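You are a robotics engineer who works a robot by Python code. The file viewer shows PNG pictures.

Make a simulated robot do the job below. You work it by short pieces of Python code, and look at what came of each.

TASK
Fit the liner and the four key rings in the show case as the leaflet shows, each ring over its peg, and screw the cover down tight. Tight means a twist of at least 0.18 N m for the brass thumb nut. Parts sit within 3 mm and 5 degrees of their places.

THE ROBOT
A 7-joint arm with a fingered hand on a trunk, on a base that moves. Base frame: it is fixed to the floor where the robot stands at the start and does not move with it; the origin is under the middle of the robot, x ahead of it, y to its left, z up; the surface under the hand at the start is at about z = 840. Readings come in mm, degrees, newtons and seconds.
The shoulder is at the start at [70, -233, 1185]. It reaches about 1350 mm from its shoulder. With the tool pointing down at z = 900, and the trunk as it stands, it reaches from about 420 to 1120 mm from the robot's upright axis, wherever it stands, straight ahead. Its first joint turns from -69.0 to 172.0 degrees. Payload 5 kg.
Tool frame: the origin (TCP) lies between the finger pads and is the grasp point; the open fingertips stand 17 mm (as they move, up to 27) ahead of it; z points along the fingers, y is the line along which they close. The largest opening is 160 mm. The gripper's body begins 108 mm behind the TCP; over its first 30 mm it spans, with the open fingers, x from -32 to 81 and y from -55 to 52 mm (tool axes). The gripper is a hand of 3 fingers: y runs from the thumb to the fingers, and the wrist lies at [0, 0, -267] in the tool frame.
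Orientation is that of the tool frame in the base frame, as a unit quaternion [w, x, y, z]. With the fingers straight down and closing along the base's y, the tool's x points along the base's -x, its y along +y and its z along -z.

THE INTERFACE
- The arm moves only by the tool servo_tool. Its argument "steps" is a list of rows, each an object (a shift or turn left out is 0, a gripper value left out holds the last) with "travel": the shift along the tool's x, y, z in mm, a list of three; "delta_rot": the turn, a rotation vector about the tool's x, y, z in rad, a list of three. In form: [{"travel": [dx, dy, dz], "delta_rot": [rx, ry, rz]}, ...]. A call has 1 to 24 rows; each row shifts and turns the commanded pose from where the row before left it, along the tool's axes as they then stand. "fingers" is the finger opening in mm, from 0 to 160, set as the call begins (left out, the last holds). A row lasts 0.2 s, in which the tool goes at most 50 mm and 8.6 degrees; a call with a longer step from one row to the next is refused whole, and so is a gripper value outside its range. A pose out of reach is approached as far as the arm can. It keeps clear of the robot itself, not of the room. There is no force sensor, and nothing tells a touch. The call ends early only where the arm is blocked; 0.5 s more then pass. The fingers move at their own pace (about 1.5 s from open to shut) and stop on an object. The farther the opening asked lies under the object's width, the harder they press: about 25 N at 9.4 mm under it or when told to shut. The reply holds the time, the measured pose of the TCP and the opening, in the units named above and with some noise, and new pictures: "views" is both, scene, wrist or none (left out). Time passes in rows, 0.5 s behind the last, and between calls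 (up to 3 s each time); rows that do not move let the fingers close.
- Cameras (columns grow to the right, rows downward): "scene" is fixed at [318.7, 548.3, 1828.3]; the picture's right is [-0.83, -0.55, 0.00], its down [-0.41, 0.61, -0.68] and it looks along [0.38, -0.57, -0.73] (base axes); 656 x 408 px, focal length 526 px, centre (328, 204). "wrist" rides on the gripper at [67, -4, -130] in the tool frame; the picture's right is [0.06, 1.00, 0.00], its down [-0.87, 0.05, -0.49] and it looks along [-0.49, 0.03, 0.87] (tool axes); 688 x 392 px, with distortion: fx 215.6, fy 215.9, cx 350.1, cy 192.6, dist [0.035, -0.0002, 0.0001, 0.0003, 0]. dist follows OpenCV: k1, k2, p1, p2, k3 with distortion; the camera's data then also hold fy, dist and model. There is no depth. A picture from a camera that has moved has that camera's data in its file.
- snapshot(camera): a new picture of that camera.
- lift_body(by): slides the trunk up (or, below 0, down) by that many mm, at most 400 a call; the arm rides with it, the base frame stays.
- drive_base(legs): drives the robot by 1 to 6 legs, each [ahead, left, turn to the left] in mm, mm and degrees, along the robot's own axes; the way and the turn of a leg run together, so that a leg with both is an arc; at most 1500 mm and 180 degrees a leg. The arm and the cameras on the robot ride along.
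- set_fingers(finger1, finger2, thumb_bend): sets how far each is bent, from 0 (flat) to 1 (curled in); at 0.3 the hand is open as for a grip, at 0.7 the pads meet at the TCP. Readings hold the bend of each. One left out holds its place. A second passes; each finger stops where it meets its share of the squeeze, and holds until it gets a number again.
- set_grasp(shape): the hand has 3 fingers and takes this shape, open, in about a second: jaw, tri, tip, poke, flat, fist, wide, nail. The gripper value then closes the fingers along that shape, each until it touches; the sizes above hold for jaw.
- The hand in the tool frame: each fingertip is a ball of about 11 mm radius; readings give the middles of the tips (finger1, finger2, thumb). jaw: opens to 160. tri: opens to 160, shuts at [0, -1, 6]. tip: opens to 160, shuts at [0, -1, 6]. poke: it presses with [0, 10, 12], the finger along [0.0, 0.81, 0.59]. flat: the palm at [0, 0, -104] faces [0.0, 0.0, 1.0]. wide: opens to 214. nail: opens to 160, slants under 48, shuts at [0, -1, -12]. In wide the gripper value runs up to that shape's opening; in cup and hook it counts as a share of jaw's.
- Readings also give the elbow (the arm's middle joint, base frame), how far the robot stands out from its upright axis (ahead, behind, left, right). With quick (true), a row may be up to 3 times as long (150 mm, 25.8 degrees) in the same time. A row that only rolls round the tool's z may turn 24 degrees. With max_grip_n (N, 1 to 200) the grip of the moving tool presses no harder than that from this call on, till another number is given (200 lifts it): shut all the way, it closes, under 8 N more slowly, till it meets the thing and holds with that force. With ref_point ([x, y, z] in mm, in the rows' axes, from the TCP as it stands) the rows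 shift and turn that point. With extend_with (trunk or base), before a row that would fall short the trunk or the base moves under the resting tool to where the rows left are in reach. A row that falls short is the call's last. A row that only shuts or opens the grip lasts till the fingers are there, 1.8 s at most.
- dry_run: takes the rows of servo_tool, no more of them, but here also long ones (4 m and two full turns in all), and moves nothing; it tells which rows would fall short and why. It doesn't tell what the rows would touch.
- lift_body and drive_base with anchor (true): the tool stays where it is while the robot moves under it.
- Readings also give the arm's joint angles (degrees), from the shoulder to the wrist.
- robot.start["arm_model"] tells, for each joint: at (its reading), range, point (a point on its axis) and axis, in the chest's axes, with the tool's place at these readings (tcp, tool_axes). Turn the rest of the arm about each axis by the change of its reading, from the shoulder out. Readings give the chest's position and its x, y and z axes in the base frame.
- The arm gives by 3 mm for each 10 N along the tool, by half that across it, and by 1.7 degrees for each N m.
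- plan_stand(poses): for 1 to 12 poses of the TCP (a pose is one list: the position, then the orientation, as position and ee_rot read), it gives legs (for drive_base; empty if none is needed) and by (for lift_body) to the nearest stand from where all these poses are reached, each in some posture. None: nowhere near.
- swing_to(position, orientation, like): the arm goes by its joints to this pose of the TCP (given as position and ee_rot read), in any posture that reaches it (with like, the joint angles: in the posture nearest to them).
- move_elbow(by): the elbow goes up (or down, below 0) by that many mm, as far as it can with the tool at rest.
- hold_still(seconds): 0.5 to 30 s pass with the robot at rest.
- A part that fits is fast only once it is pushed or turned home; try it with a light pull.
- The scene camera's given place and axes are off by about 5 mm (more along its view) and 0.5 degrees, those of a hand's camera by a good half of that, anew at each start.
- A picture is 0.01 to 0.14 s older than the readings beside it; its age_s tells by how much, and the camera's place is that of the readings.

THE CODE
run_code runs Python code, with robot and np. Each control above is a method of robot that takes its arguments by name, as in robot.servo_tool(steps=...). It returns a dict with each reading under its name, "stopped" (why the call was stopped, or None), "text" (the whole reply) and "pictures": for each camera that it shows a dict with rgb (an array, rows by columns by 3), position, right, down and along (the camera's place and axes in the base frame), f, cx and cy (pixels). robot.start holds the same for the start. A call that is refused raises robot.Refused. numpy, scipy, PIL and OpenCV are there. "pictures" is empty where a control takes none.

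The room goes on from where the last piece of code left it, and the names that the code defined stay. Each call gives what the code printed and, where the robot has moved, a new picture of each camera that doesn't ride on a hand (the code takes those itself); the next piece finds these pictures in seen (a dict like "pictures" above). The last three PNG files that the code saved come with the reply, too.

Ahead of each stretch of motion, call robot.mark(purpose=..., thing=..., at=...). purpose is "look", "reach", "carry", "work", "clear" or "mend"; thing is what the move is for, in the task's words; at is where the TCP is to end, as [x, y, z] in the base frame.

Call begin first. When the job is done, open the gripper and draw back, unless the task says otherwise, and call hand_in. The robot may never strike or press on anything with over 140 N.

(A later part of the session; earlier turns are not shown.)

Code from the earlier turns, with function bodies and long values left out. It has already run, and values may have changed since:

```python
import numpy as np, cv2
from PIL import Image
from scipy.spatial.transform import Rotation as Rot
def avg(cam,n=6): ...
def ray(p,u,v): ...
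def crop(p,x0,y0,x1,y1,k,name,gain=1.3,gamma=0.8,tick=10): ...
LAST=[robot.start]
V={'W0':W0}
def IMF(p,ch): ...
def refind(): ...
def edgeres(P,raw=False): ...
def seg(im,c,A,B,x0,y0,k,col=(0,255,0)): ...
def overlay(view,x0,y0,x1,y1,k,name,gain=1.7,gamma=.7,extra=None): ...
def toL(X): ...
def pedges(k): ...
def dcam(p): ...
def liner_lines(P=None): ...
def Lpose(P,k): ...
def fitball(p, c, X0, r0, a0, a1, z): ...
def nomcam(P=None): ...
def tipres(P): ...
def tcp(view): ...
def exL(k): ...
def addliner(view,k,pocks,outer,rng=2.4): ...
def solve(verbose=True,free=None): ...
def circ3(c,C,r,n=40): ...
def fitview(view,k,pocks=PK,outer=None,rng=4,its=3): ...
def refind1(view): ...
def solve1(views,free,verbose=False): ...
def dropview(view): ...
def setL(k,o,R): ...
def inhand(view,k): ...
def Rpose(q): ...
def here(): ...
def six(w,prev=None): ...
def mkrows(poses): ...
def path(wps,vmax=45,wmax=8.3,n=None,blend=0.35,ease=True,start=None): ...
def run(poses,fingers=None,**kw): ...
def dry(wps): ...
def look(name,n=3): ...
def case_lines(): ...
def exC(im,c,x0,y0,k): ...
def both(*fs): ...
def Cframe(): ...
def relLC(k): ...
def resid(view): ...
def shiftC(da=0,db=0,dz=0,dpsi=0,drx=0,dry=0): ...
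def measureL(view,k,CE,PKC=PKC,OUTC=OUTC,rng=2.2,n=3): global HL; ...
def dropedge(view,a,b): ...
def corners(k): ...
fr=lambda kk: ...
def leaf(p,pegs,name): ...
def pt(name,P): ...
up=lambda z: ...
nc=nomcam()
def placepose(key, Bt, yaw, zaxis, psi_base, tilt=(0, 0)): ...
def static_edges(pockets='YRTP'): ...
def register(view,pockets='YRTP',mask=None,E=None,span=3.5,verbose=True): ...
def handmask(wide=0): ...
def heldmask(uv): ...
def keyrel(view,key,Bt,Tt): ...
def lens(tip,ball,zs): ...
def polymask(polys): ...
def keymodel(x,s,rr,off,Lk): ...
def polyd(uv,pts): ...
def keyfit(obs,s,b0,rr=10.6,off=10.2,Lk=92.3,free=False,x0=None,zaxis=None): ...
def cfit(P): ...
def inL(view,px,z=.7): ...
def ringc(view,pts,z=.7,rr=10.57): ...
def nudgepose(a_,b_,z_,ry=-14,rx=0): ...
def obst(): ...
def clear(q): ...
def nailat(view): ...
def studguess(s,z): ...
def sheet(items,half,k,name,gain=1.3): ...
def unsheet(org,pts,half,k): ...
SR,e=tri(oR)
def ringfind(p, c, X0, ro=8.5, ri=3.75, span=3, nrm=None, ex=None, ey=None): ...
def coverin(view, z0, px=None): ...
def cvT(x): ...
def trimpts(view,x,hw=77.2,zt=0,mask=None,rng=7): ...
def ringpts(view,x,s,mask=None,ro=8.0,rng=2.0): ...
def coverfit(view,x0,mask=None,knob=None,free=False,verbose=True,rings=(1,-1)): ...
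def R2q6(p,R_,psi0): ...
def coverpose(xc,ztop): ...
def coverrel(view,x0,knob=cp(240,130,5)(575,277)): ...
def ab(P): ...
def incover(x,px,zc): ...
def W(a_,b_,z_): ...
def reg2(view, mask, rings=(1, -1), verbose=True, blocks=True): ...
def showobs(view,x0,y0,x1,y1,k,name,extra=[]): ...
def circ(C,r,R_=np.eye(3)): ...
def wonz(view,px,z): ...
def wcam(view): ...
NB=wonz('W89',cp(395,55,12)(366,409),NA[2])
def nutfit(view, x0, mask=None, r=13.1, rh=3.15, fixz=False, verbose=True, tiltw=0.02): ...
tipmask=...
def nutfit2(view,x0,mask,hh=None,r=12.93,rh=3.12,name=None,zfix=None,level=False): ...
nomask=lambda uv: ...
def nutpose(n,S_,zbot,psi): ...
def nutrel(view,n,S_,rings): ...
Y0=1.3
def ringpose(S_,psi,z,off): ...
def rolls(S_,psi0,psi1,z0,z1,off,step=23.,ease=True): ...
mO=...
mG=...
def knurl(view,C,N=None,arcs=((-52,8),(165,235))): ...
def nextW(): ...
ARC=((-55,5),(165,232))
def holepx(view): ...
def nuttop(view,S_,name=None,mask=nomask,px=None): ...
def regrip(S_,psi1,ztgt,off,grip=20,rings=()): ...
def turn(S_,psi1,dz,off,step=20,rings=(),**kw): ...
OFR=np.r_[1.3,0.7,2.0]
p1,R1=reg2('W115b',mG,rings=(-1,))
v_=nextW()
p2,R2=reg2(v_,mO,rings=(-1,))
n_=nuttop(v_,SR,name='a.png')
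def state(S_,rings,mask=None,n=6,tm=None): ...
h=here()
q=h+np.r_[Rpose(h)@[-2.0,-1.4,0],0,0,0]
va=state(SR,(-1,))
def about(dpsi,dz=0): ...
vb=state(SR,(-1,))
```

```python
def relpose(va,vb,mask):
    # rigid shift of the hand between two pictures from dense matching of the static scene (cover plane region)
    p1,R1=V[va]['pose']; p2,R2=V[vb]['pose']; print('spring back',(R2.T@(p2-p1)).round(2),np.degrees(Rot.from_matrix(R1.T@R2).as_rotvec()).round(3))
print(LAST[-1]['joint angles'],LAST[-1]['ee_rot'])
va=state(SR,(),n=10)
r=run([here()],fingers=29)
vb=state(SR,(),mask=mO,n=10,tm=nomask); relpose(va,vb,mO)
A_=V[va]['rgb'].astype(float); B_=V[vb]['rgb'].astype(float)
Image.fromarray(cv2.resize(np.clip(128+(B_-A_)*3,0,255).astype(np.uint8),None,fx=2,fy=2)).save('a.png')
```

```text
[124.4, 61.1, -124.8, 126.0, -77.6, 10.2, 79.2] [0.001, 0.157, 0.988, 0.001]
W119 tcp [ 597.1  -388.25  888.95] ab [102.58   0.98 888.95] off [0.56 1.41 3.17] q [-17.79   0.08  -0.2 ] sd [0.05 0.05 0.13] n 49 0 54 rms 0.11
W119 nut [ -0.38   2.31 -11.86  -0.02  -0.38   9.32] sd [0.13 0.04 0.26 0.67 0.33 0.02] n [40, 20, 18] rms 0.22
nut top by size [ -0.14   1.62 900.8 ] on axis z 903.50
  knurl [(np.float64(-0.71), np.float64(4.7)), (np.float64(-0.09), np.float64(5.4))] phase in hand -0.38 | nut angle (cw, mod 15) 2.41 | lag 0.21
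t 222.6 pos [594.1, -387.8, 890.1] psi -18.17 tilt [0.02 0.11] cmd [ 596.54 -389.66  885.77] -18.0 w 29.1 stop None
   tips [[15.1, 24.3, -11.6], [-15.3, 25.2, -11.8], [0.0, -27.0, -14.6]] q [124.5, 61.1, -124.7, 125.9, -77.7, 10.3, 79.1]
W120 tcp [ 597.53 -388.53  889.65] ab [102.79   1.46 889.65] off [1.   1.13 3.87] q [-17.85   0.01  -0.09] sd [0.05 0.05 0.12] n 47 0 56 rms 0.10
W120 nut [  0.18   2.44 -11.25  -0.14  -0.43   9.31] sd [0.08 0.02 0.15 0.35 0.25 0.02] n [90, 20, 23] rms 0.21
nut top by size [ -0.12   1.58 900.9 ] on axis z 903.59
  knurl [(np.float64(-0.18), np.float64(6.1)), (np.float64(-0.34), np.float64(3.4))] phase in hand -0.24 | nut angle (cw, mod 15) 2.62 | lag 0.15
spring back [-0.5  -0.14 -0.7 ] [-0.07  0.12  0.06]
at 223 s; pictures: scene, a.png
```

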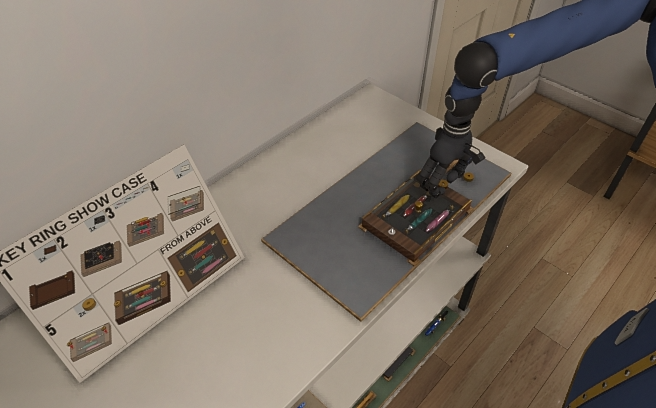

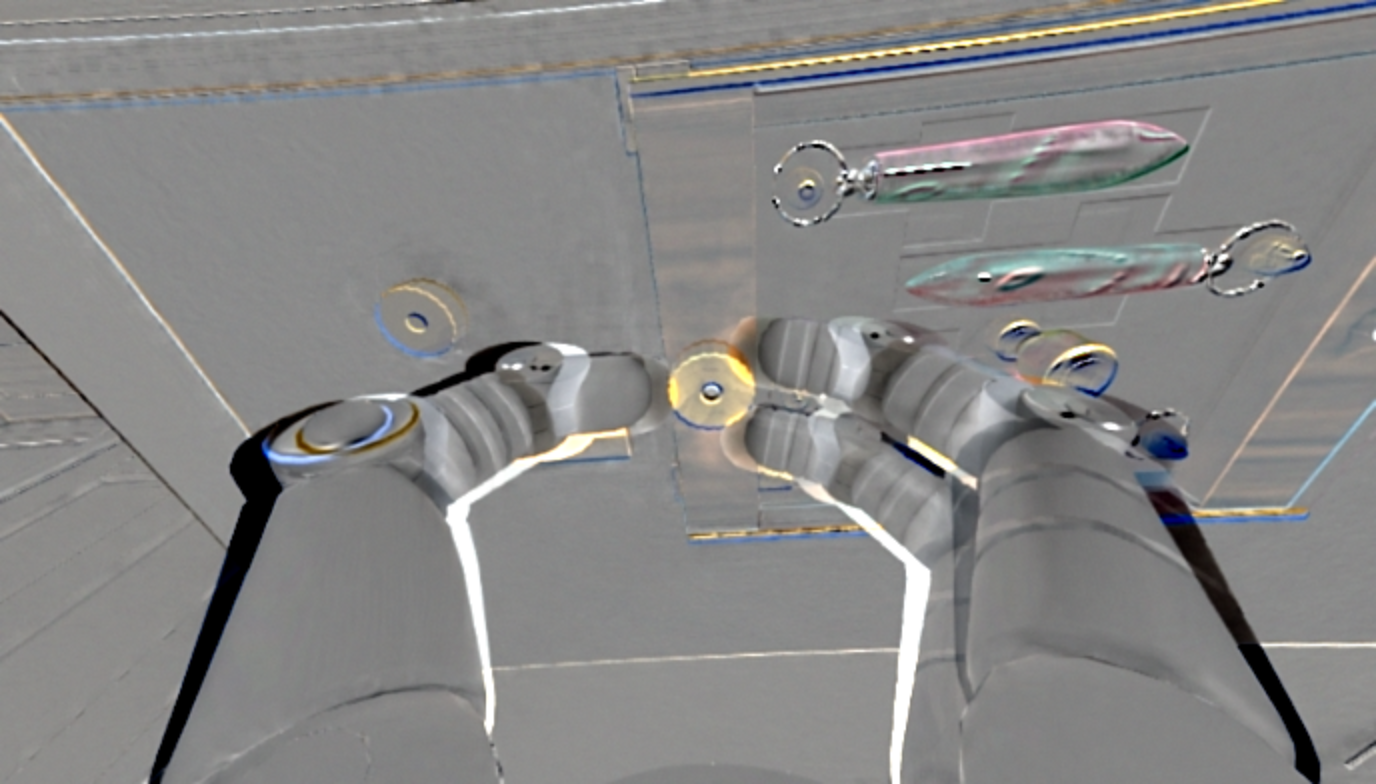

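```python
r=run([here()],fingers=0,max_grip_n=40)
r=run([here()]*3)
va=state(SR,(),n=6); crop(V[va],290,150,430,250,7,'a.png')
r=run([about(-d_) for d_ in (3,6,8,9,9.6,10.1,10.5)])
vb=state(SR,(),n=10); crop(V[vb],290,150,430,250,7,'b.png'); print(r['bend'])
```

```text
t 224.2 pos [594.0, -387.7, 890.0] psi -18.17 tilt [0. 0.] cmd [ 596.54 -389.66  885.77] -18.0 w 13.2 stop None
   tips [[15.4, 16.8, -11.1], [-14.8, 16.2, -12.2], [0.4, -19.4, -13.6]] q [124.4, 61.0, -124.7, 126.0, -77.7, 10.3, 79.2]
t 224.9 pos [594.1, -387.6, 890.0] psi -18.17 tilt [0. 0.] cmd [ 596.54 -389.66  885.77] -18.0 w 13.1 stop None
   tips [[15.4, 16.8, -11.1], [-14.8, 16.2, -12.2], [0.4, -19.4, -13.6]] q [124.4, 61.0, -124.7, 126.0, -77.7, 10.4, 79.3]
W121 tcp [ 597.48 -388.39  889.64] ab [102.66   1.38 889.64] off [0.94 1.27 3.86] q [-17.92   0.14  -0.05] sd [0.05 0.05 0.13] n 47 0 56 rms 0.10
W121 nut [  0.19   2.27 -11.35   0.04  -0.09   9.32] sd [0.13 0.04 0.25 0.65 0.31 0.02] n [41, 20, 18] rms 0.22
nut top by size [ -0.11   1.49 900.98] on axis z 903.51
  knurl [(np.float64(-0.38), np.float64(5.3)), (np.float64(-1.16), np.float64(3.5))] phase in hand -0.69 | nut angle (cw, mod 15) 2.23 | lag 0.08
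t 226.7 pos [594.8, -387.7, 888.1] psi -28.02 tilt [-0.28 -0.17] cmd [ 596.32 -389.57  885.77] -28.5 w 13.1 stop None
   tips [[14.4, 15.3, -11.9], [-14.8, 16.2, -12.2], [0.4, -19.4, -13.6]] q [123.8, 61.0, -123.9, 125.9, -78.4, 10.4, 89.2]
W122 tcp [ 596.73 -388.25  889.66] ab [102.65   0.62 889.66] off [0.41 1.31 3.88] q [-27.84   0.43   0.09] sd [0.05 0.05 0.16] n 32 0 42 rms 0.10
W122 nut [ -0.23   2.25 -11.11  -0.61  -0.4    9.32] sd [0.12 0.04 0.23 0.58 0.3  0.02] n [41, 20, 18] rms 0.20
nut top by size [  0.05   1.55 900.75] on axis z 903.36
  knurl [(np.float64(5.28), np.float64(5.0)), (np.float64(5.64), np.float64(3.6))] phase in hand 5.43 | nut angle (cw, mod 15) 3.27 | lag 0.66
[0.72, 0.72, 0.57]
at 227 s; pictures: scene, a.png, b.png
```

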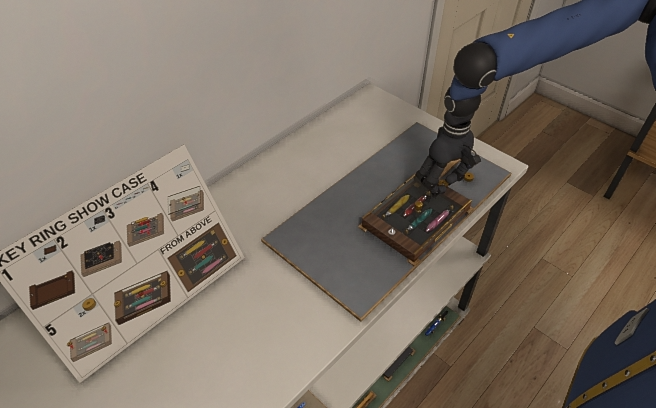

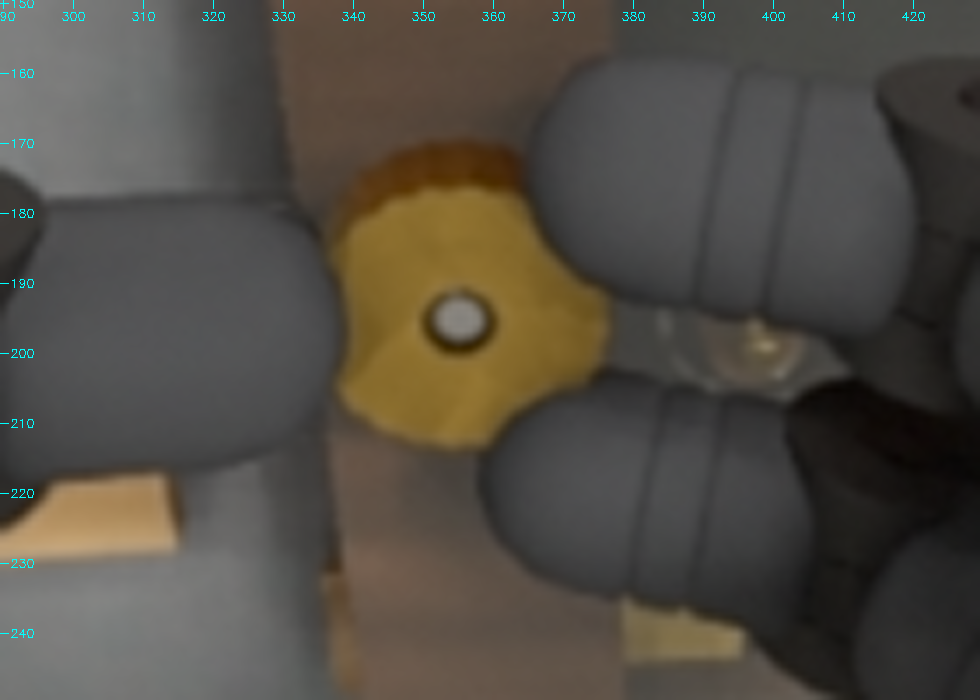

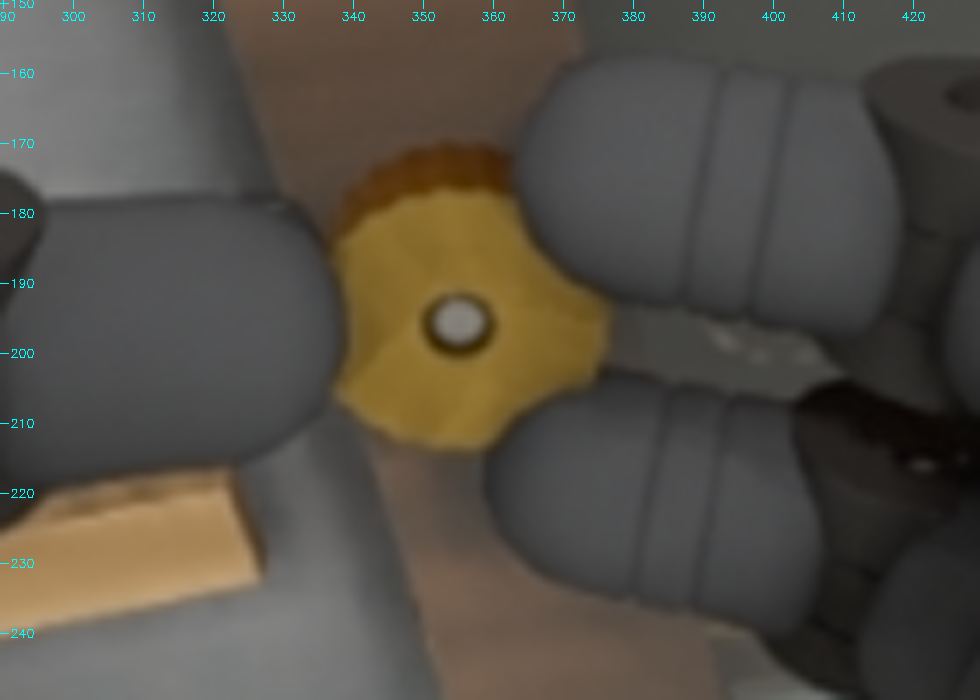

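```python
r=run([here()],fingers=29,max_grip_n=25)
vc=state(SR,(),mask=mO,n=10,tm=nomask); relpose(vb,vc,mO); print(r['joint angles'])
def flowrot(va,vb):
    # rotation of the hand from far background (floor and room), where translation hardly shows
    A_=cv2.cvtColor(np.clip(V[va]['rgb'],0,255).astype(np.uint8),cv2.COLOR_RGB2GRAY); B_=cv2.cvtColor(np.clip(V[vb]['rgb'],0,255).astype(np.uint8),cv2.COLOR_RGB2GRAY)
    return A_,B_
A_=V[vb]['rgb'].astype(float); B_=V[vc]['rgb'].astype(float)
Image.fromarray(cv2.resize(np.clip(128+(B_-A_)*3,0,255).astype(np.uint8),None,fx=2,fy=2)).save('a.png'); crop(V[vc],0,0,688,392,2,'b.png',tick=20)
```

```text
t 228.5 pos [594.9, -388.2, 888.2] psi -28.49 tilt [-0.22  0.06] cmd [ 596.32 -389.57  885.77] -28.5 w 28.9 stop None
   tips [[14.4, 25.5, -11.6], [-15.5, 24.9, -12.1], [-0.1, -27.2, -12.0]] q [123.8, 61.2, -123.8, 125.8, -78.3, 10.5, 89.5]
W123 tcp [ 596.82 -388.69  889.68] ab [103.07   0.79 889.68] off [0.5  0.87 3.9 ] q [-28.39   0.25   0.15] sd [0.05 0.05 0.16] n 31 0 45 rms 0.13
W123 nut [  0.1    2.66 -11.1   -0.16  -0.76   9.31] sd [0.08 0.02 0.14 0.32 0.23 0.02] n [90, 20, 23] rms 0.19
nut top by size [  0.01   1.56 900.77] on axis z 903.40
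  knurl [(np.float64(4.54), np.float64(5.4)), (np.float64(4.78), np.float64(4.7))] phase in hand 4.65 | nut angle (cw, mod 15) 3.04 | lag 0.11
spring back [-0.29 -0.34 -0.02] [-0.18  0.06  0.56]
[123.8, 61.2, -123.8, 125.8, -78.3, 10.5, 89.5]
at 229 s; pictures: scene, a.png, b.png
```

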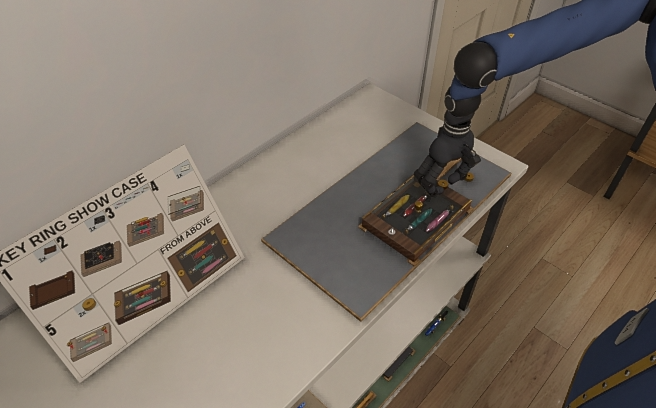

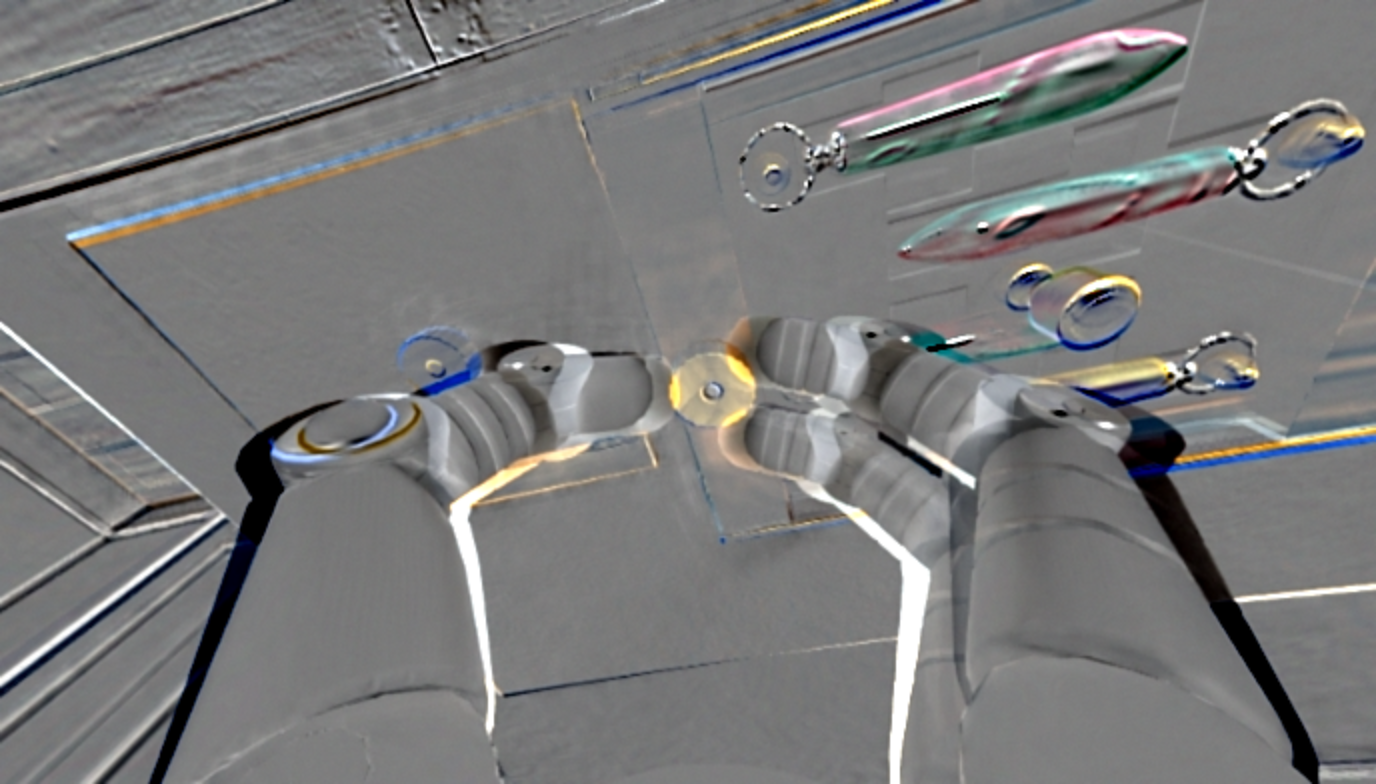

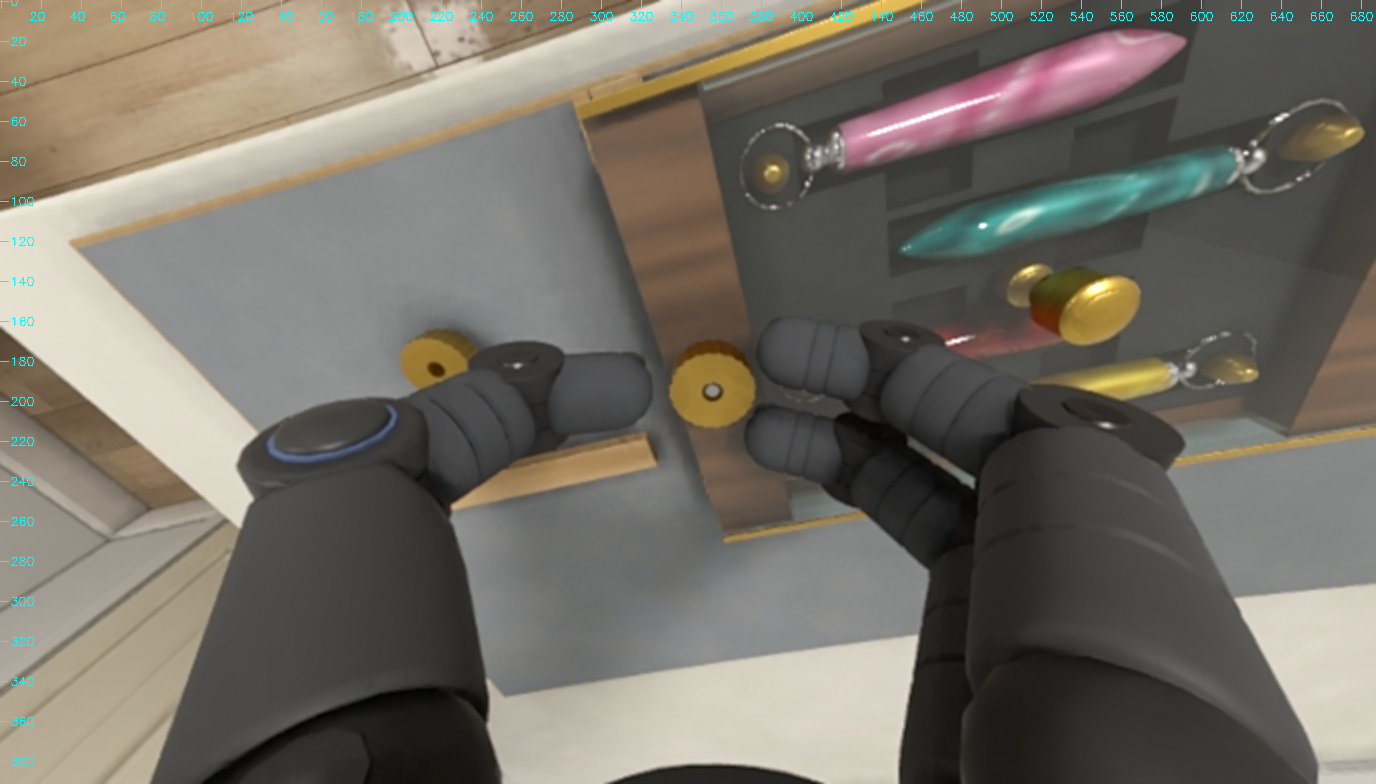

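```python
ims=[crop(V[k],200,60,520,330,2,None,tick=20) for k in ('W89','W90','W91','W92')]
Image.fromarray(np.vstack([np.hstack(ims[:2]),np.hstack(ims[2:])])).save('a.png')
sc=avg('scene',8); Image.fromarray(crop(sc,180,60,520,330,4,None,tick=20)).save('b.png')
Image.fromarray(crop(V['W123'],0,0,688,392,2,None,tick=40)).save('c.png')
for k in ('W89','W90','W91','W92'):
    print(k,V[k].get('pose',[None])[0],V[k]['read']['position'],V[k]['read']['width'],V[k]['read']['fingertips'])
```

```text
W89 [ 610.75 -430.26  896.78] [610.4, -430.4, 896.6] 28.8 [[15.4, 24.6, -11.2], [-14.8, 24.9, -12.1], [1.2, -30.2, -13.0]]
W90 [ 612.79 -429.89  861.4 ] [611.6, -429.4, 860.5] 23.0 [[14.3, 22.2, -12.0], [-15.6, 21.0, -12.2], [0.0, -23.9, -13.6]]
W91 [ 613.28 -429.66  859.48] [611.5, -429.3, 858.8] 14.8 [[14.6, 17.3, -11.3], [-15.3, 18.5, -10.7], [0.0, -19.9, -12.5]]
W92 None [612.4, -429.2, 868.4] 13.7 [[14.6, 17.3, -11.3], [-15.3, 18.5, -10.7], [0.0, -19.9, -12.5]]
at 229 s; pictures: a.png, b.png, c.png
```

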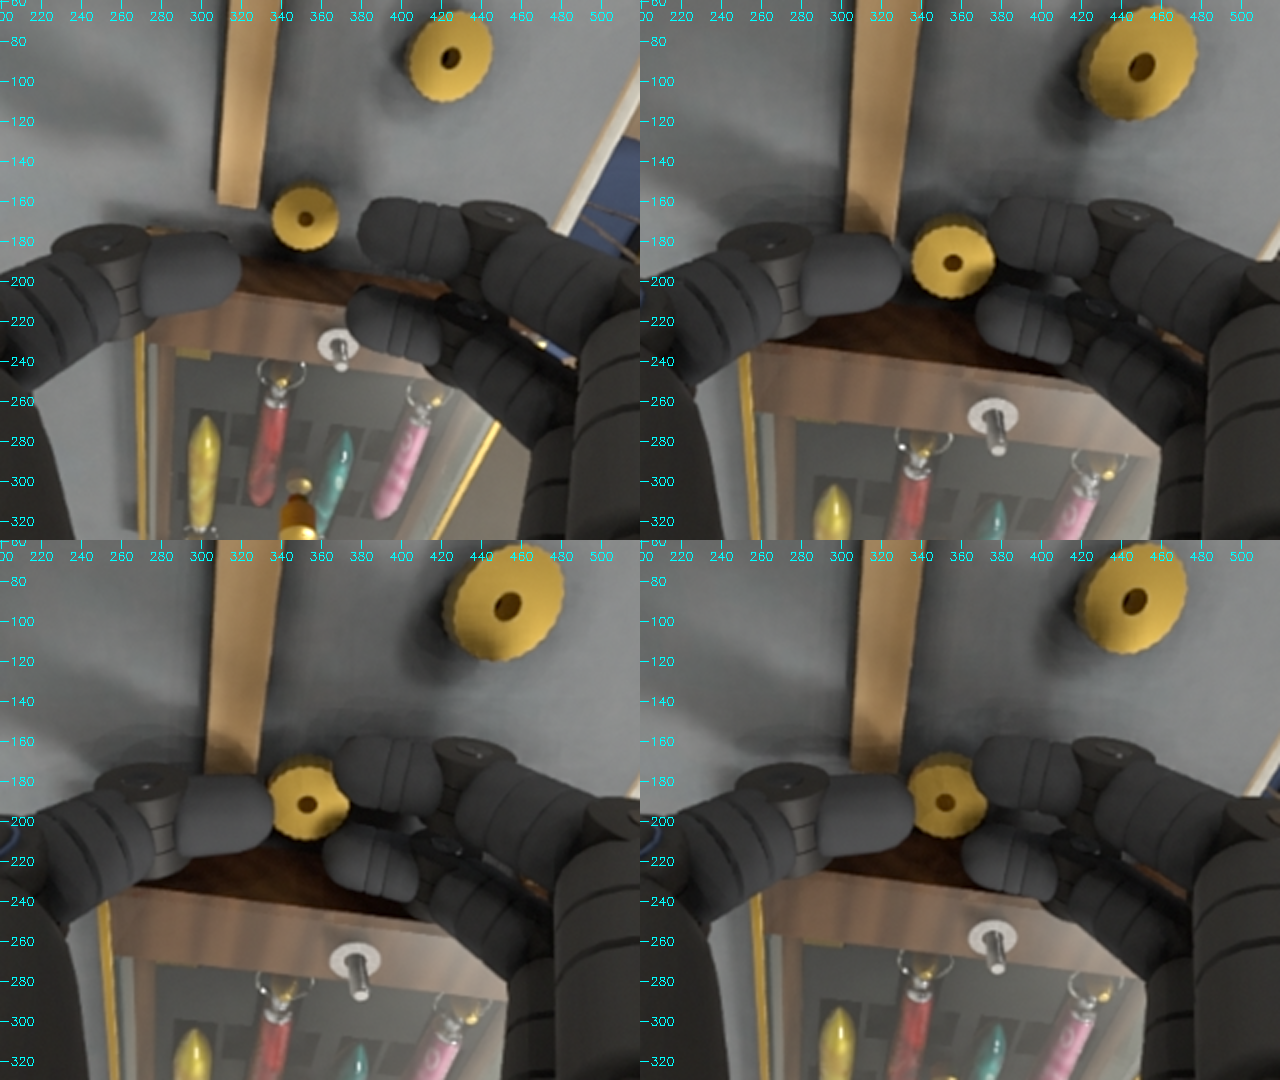

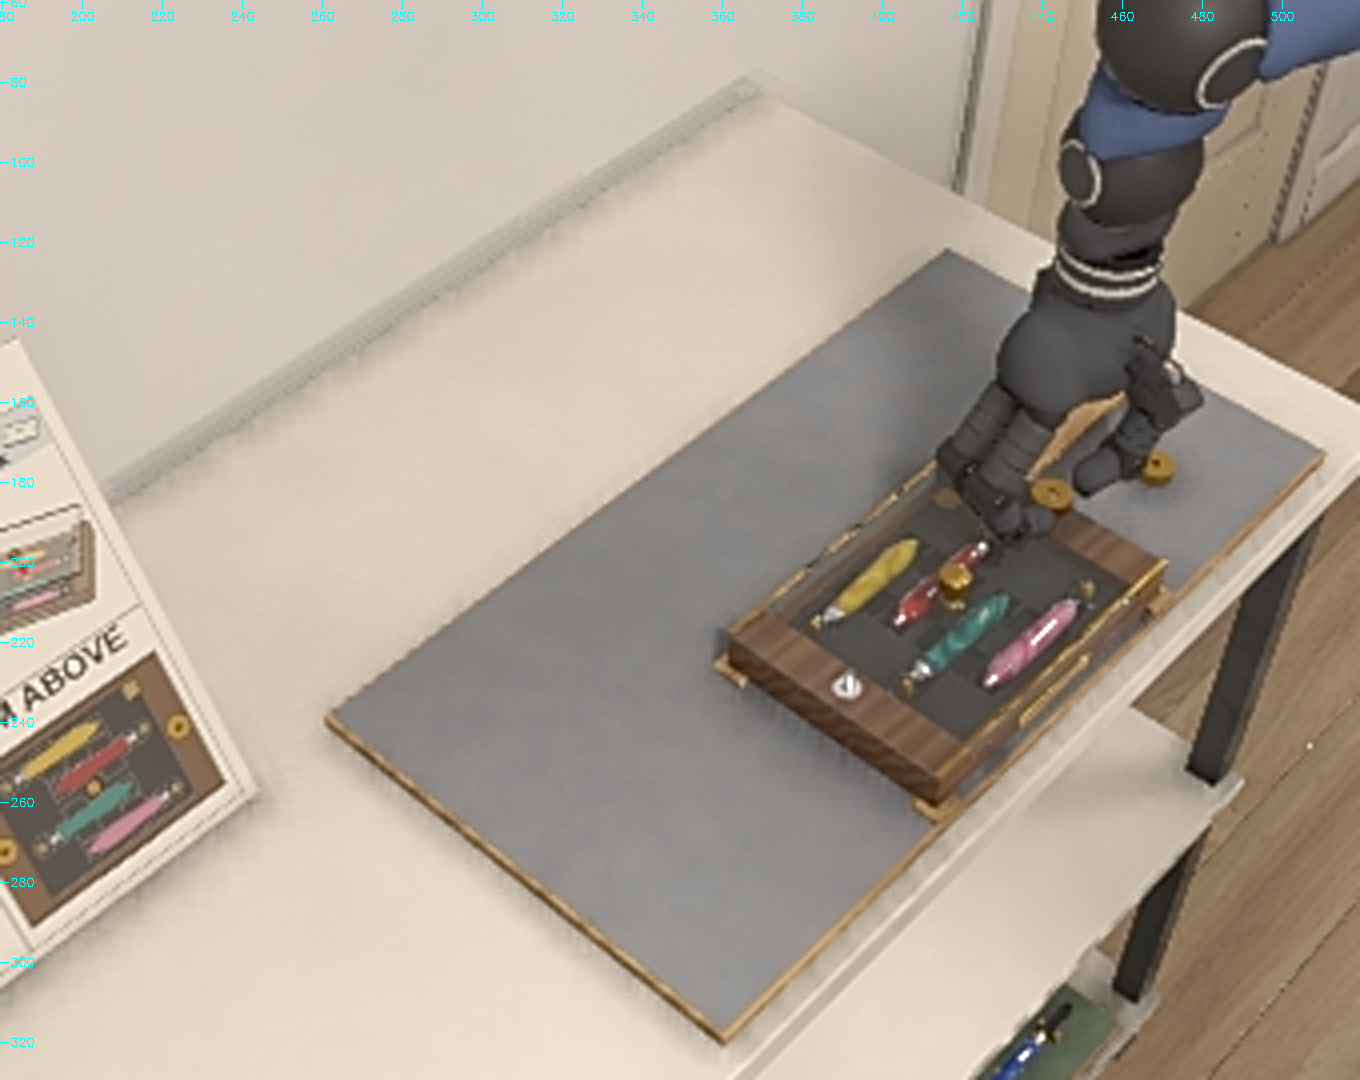

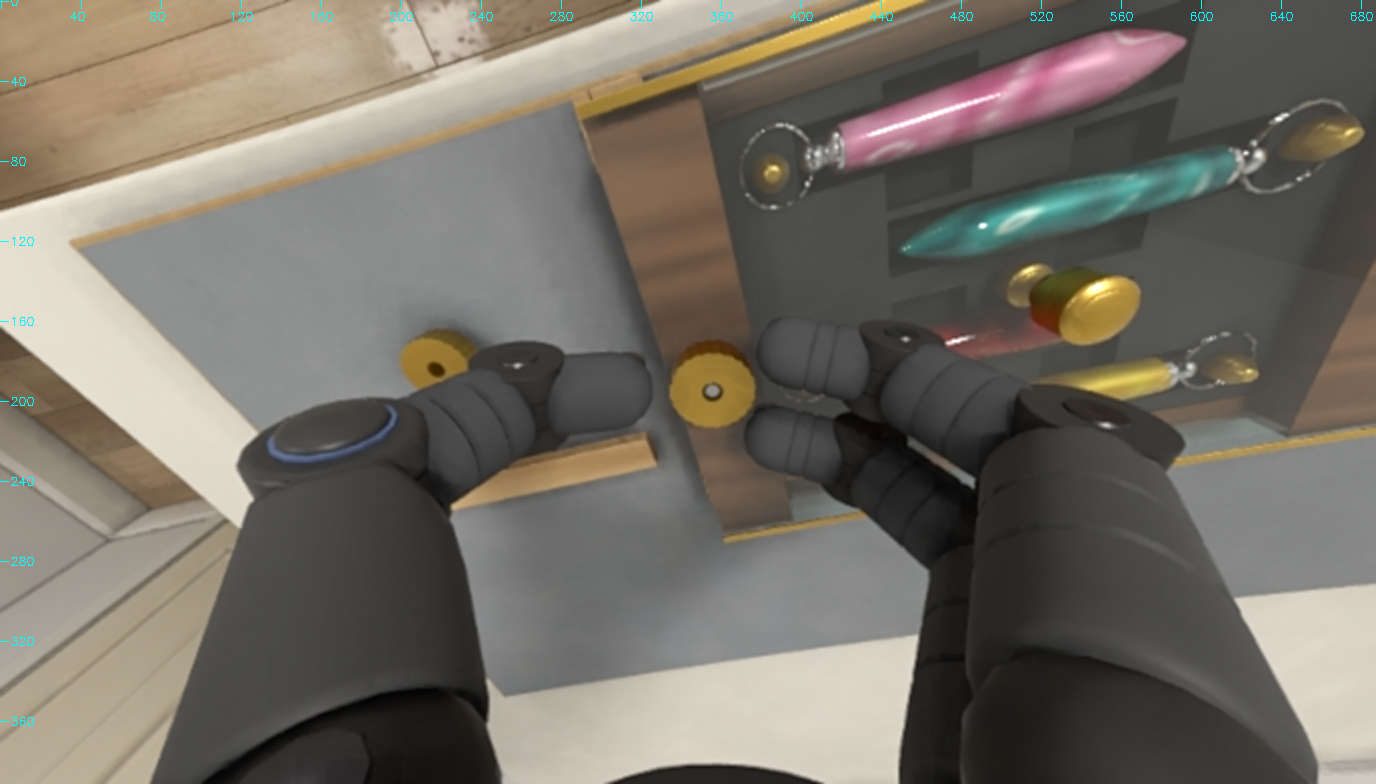

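```python
h=here()
OFB=np.array([-0.3,0.3,2.0])
hov=ringpose(NB,15,878,OFB)
wps=[h+[0,0,30,0,0,0], np.r_[hov[:2],912,12,0,0], hov]
P=path(wps,vmax=24,blend=0.3)
for q in P: print(q.round(1), ab(q[:3]))
dry(wps)
```

```text
[ 596.3 -389.6  896.4  -28.5    0.     0. ] [104.    0.4 896.4]
[ 593.9 -396.6  913.2  -25.5    0.     0. ] [111.4  -0.7 913.2]
[ 587.8 -414.1  914.8  -18.2    0.     0. ] [129.7  -3.7 914.8]
[ 581.8 -431.7  914.1  -10.8    0.     0. ] [148.   -6.6 914.1]
[ 575.7 -449.2  913.4   -3.5    0.     0. ] [166.3  -9.6 913.4]
[ 569.7 -466.6  912.4    3.9    0.     0. ] [184.5 -12.5 912.4]
[ 564.  -483.2  907.    11.3    0.     0. ] [201.8 -15.3 907. ]
[ 563.  -486.   886.6   14.1    0.     0. ] [204.8 -15.7 886.6]
[ 563. -486.  876.   15.    0.    0.] [204.8 -15.7 876. ]
every row is in reach
at 229 s; pictures: scene
```

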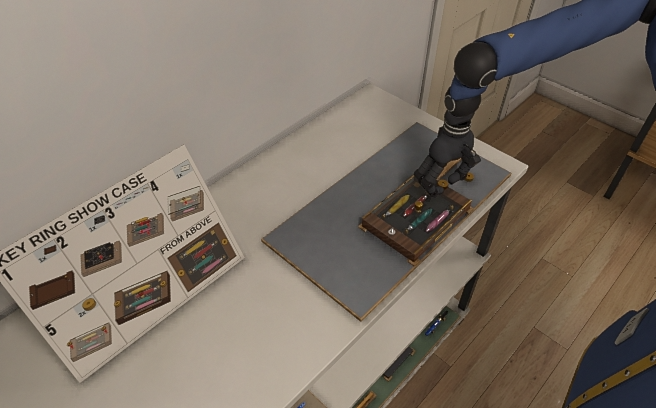

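```python
robot.mark(purpose='clear',thing='brass thumb nut',at=[float(x) for x in (h[:3]+[0,0,24])])
run([h+[0,0,8,0,0,0],h+[0,0,23,0,0,0]],fingers=33)
robot.mark(purpose='reach',thing='second brass thumb nut',at=[float(NB[0]),float(NB[1]),853.5])
P=path([np.r_[hov[:2],914,12,0,0],hov],vmax=24,blend=0.3)
for q in P: print(q.round(1), ab(q[:3]))
r=run(P)
v_=nextW(); look(v_,4); print(v_)
Image.fromarray(crop(V[v_],0,0,688,392,2,None,tick=40)).save('c.png')
```

```text
t 229.3 pos [595.8, -386.2, 911.7] psi -28.49 tilt [-0.19  0.17] cmd [ 596.32 -389.57  908.77] -28.5 w 31.1 stop None
   tips [[15.5, 27.0, -11.7], [-14.7, 27.0, -10.8], [0.4, -27.4, -12.5]] q [125.2, 61.2, -122.5, 125.9, -80.0, 12.4, 89.6]
[ 593.3 -398.3  909.2  -24.8    0.     0. ] [113.1  -1.  909.2]
[ 587.3 -415.7  910.2  -17.5    0.     0. ] [131.4  -4.  910.2]
[ 581.2 -433.2  911.1  -10.2    0.     0. ] [149.6  -6.9 911.1]
[ 575.2 -450.7  912.1   -2.8    0.     0. ] [167.8  -9.8 912.1]
[ 569.2 -468.   912.5    4.5    0.     0. ] [186.  -12.7 912.5]
[ 563.6 -484.3  907.4   11.8    0.     0. ] [203.  -15.5 907.4]
[ 563.  -486.   886.6   14.2    0.     0. ] [204.8 -15.7 886.6]
[ 563. -486.  876.   15.    0.    0.] [204.8 -15.7 876. ]
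t 231.3 pos [559.7, -482.6, 878.6] psi 15.06 tilt [0.08 0.24] cmd [ 563. -486.  876.] 15.0 w 31.2 stop None
   tips [[15.5, 27.0, -11.7], [-14.7, 27.0, -10.8], [0.4, -27.4, -12.5]] q [131.8, 71.7, -132.0, 125.4, -81.6, 8.7, 34.6]
W124
at 231 s; pictures: scene, c.png
```

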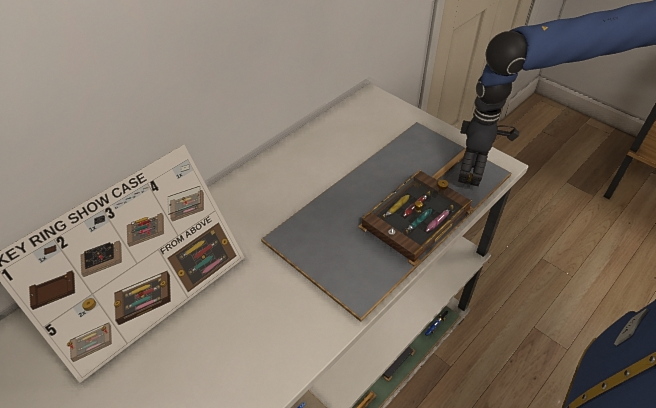

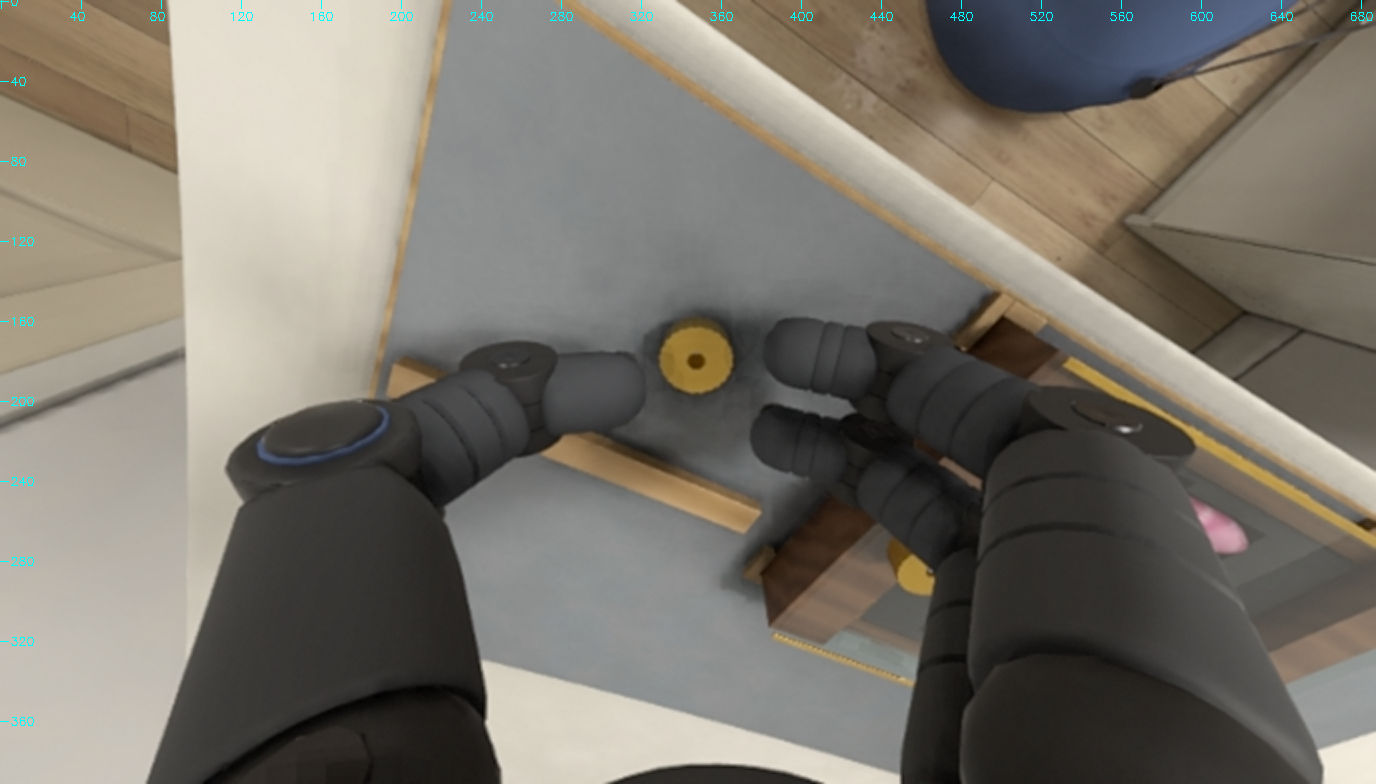

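```python
d=ray(nc,347.3,180.2); c0=nc['position']; x0=np.r_[c0+d*(13-c0[2])/d[2],0,0]; print(x0)
nB=nutfit2('W124',x0,nomask,name='a.png',level=False)
nB1=nutfit2('W124',x0,nomask,level=True)
nB2=nutfit2('W124',x0,nomask,level=True,zfix=13)
for k,z in (('W89',30.6),('W90',-4.8)):
    px={'W89':(352.5,169),'W90':(356.3,191)}[k]; d=ray(nc,*px); x0_=np.r_[c0+d*(z-c0[2])/d[2],0,0]; nutfit2(k,x0_,nomask,level=True)
```

```text
[-1.69 -2.66 13.    0.    0.  ]
W124 nut [-1.82 -2.4  13.29  0.34  0.13  9.31] sd [0.08 0.02 0.19 0.39 0.27 0.02] n [90, 20, 21] rms 0.18
W124 nut [-1.82 -2.41 13.31  0.    0.    9.22] sd [0.09 0.02 0.17 0.02 0.02 0.14] n [90, 20, 21] rms 0.19
W124 nut [-1.67 -2.41 13.    0.    0.    9.12] sd [0.02 0.02 0.02 0.02 0.02 0.14] n [90, 20, 21] rms 0.19
W89 nut [-0.89  1.02 30.84 -0.   -0.    8.46] sd [0.07 0.02 0.17 0.01 0.01 0.2 ] n [87, 20, 4] rms 0.14
W90 nut [-0.31  3.01 -4.86  0.   -0.    9.22] sd [0.06 0.02 0.11 0.01 0.01 0.08] n [90, 20, 22] rms 0.15
at 231 s; pictures: a.png
```

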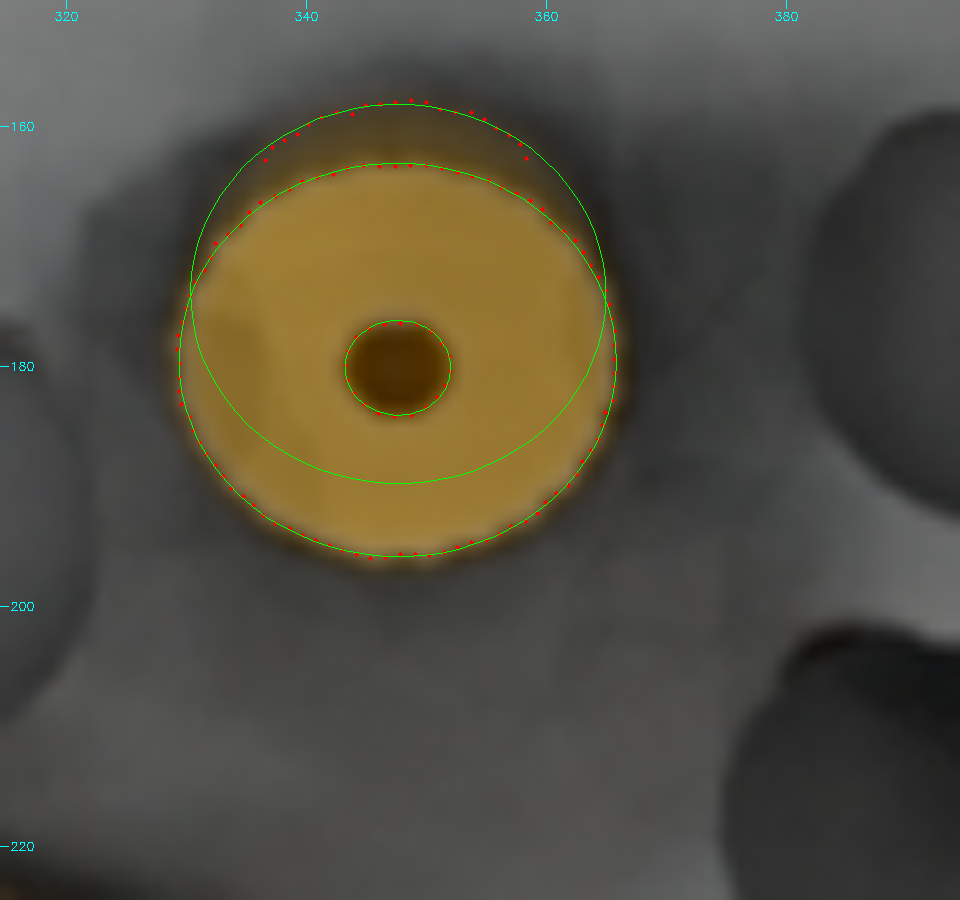

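```python
h=here(); t=h.copy(); t[:3]+=Rpose(h)@[-1.8,-3.0,22.5]
r=run([h+(t-h)*np.array([.7,.7,.25,0,0,0]),h+(t-h)*np.array([1,1,.6,0,0,0]),h+(t-h)*np.array([1,1,.88,0,0,0]),t])
v_=nextW(); look(v_,4); print(v_)
px=holepx(v_); d=ray(nc,*px); x0=np.r_[c0+d*(-9.2-c0[2])/d[2],0,0]; print(px,x0)
nB=nutfit2(v_,x0,nomask,name='a.png',level=True)
Image.fromarray(crop(V[v_],200,80,520,320,4,None,tick=20)).save('c.png')
```

```text
t 232.5 pos [564.5, -485.5, 856.1] psi 15.06 tilt [0.08 0.24] cmd [ 565.52 -488.43  853.5 ] 15.0 w 31.2 stop None
   tips [[15.5, 27.0, -11.7], [-14.7, 27.0, -10.8], [0.4, -27.4, -12.5]] q [129.4, 71.6, -133.1, 124.5, -79.2, 6.4, 34.0]
W125
(np.float64(354.0), np.float64(192.5)) [ 1.13  1.53 -9.2   0.    0.  ]
W125 nut [ 1.39  1.53 -9.62  0.    0.    9.3 ] sd [0.07 0.02 0.13 0.02 0.02 0.1 ] n [90, 20, 23] rms 0.17
at 233 s; pictures: scene, a.png, c.png
```

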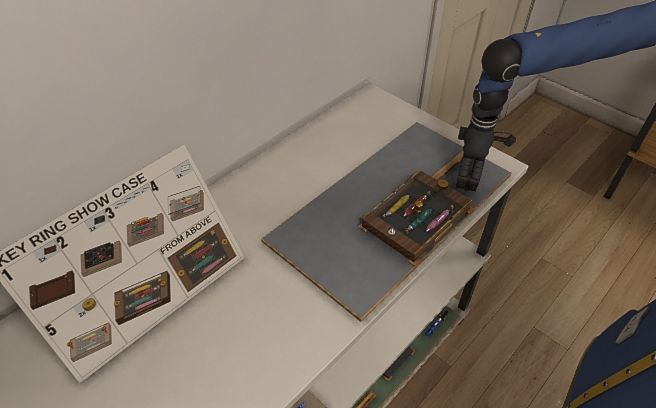

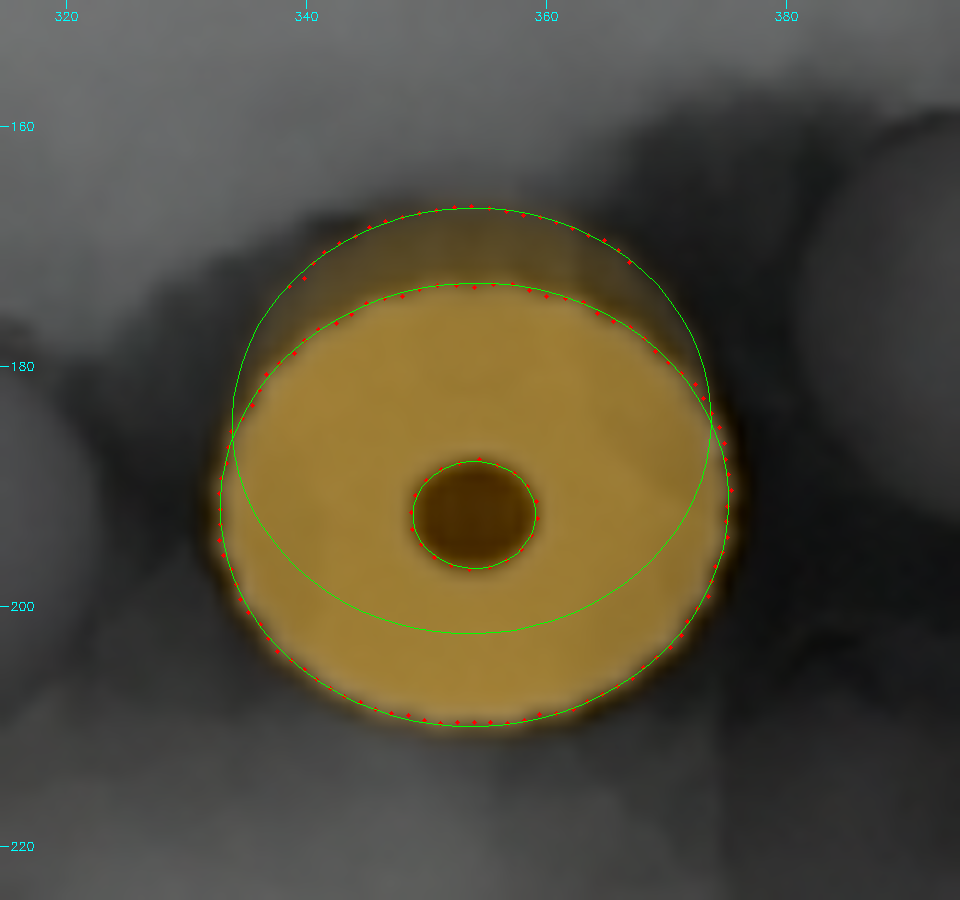

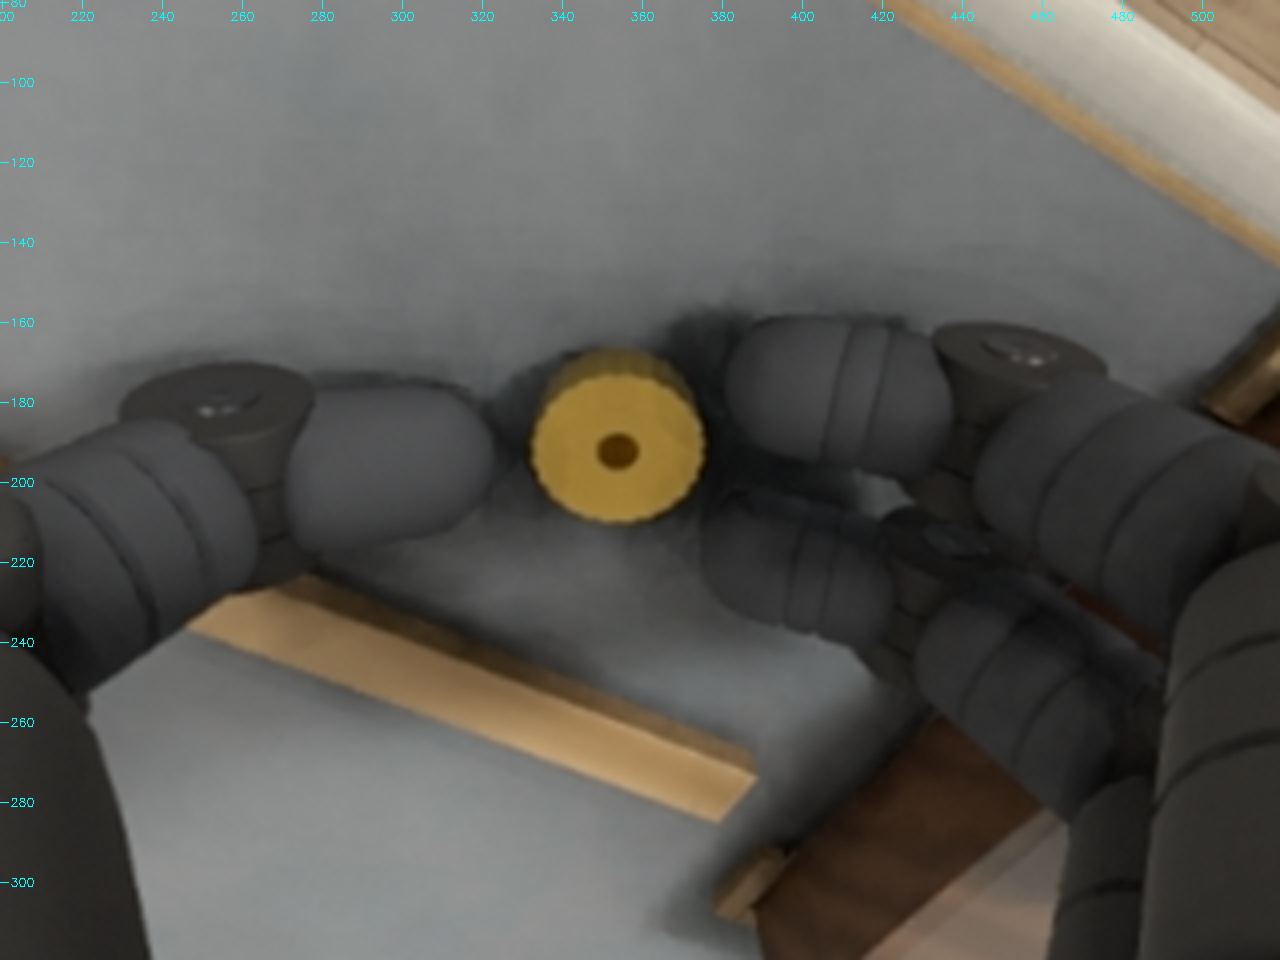

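```python
h=here(); t=h.copy(); t[:3]+=Rpose(h)@[1.3,0.2,3.6]
r=run([t,t])
r=run([t],fingers=0,max_grip_n=5)
if r['width']>19: r=run([t,t])
v_=nextW(); look(v_,4); print(v_)
px=holepx(v_); d=ray(nc,*px); x0=np.r_[c0+d*(-13-c0[2])/d[2],0,0]; print(px,x0)
nB=nutfit2(v_,x0,tipmask,name='a.png')
Image.fromarray(crop(V[v_],200,80,520,320,4,None,tick=20)).save('c.png')
```

```text
t 233.1 pos [561.6, -486.1, 852.3] psi 15.06 tilt [0.18 0.37] cmd [ 564.21 -488.58  849.9 ] 15.0 w 31.2 stop None
   tips [[15.5, 27.0, -11.7], [-14.7, 27.0, -10.8], [0.4, -27.4, -12.5]] q [129.1, 71.7, -133.2, 124.6, -78.9, 6.1, 34.1]
t 234.6 pos [561.7, -486.1, 852.4] psi 15.06 tilt [0.2  0.26] cmd [ 564.21 -488.58  849.9 ] 15.0 w 15.9 stop None
   tips [[14.7, 18.1, -12.1], [-14.7, 17.5, -11.2], [-0.5, -20.9, -14.4]] q [129.1, 71.7, -133.2, 124.6, -78.9, 6.1, 34.1]
W126
(np.float64(353.5), np.float64(197.0)) [  0.16   1.24 -13.     0.     0.  ]
W126 nut [  0.44   1.25 -13.58   1.98   0.43   9.32] sd [0.09 0.02 0.16 0.4  0.19 0.01] n [41, 20, 19] rms 0.15
at 235 s; pictures: scene, a.png, c.png
```

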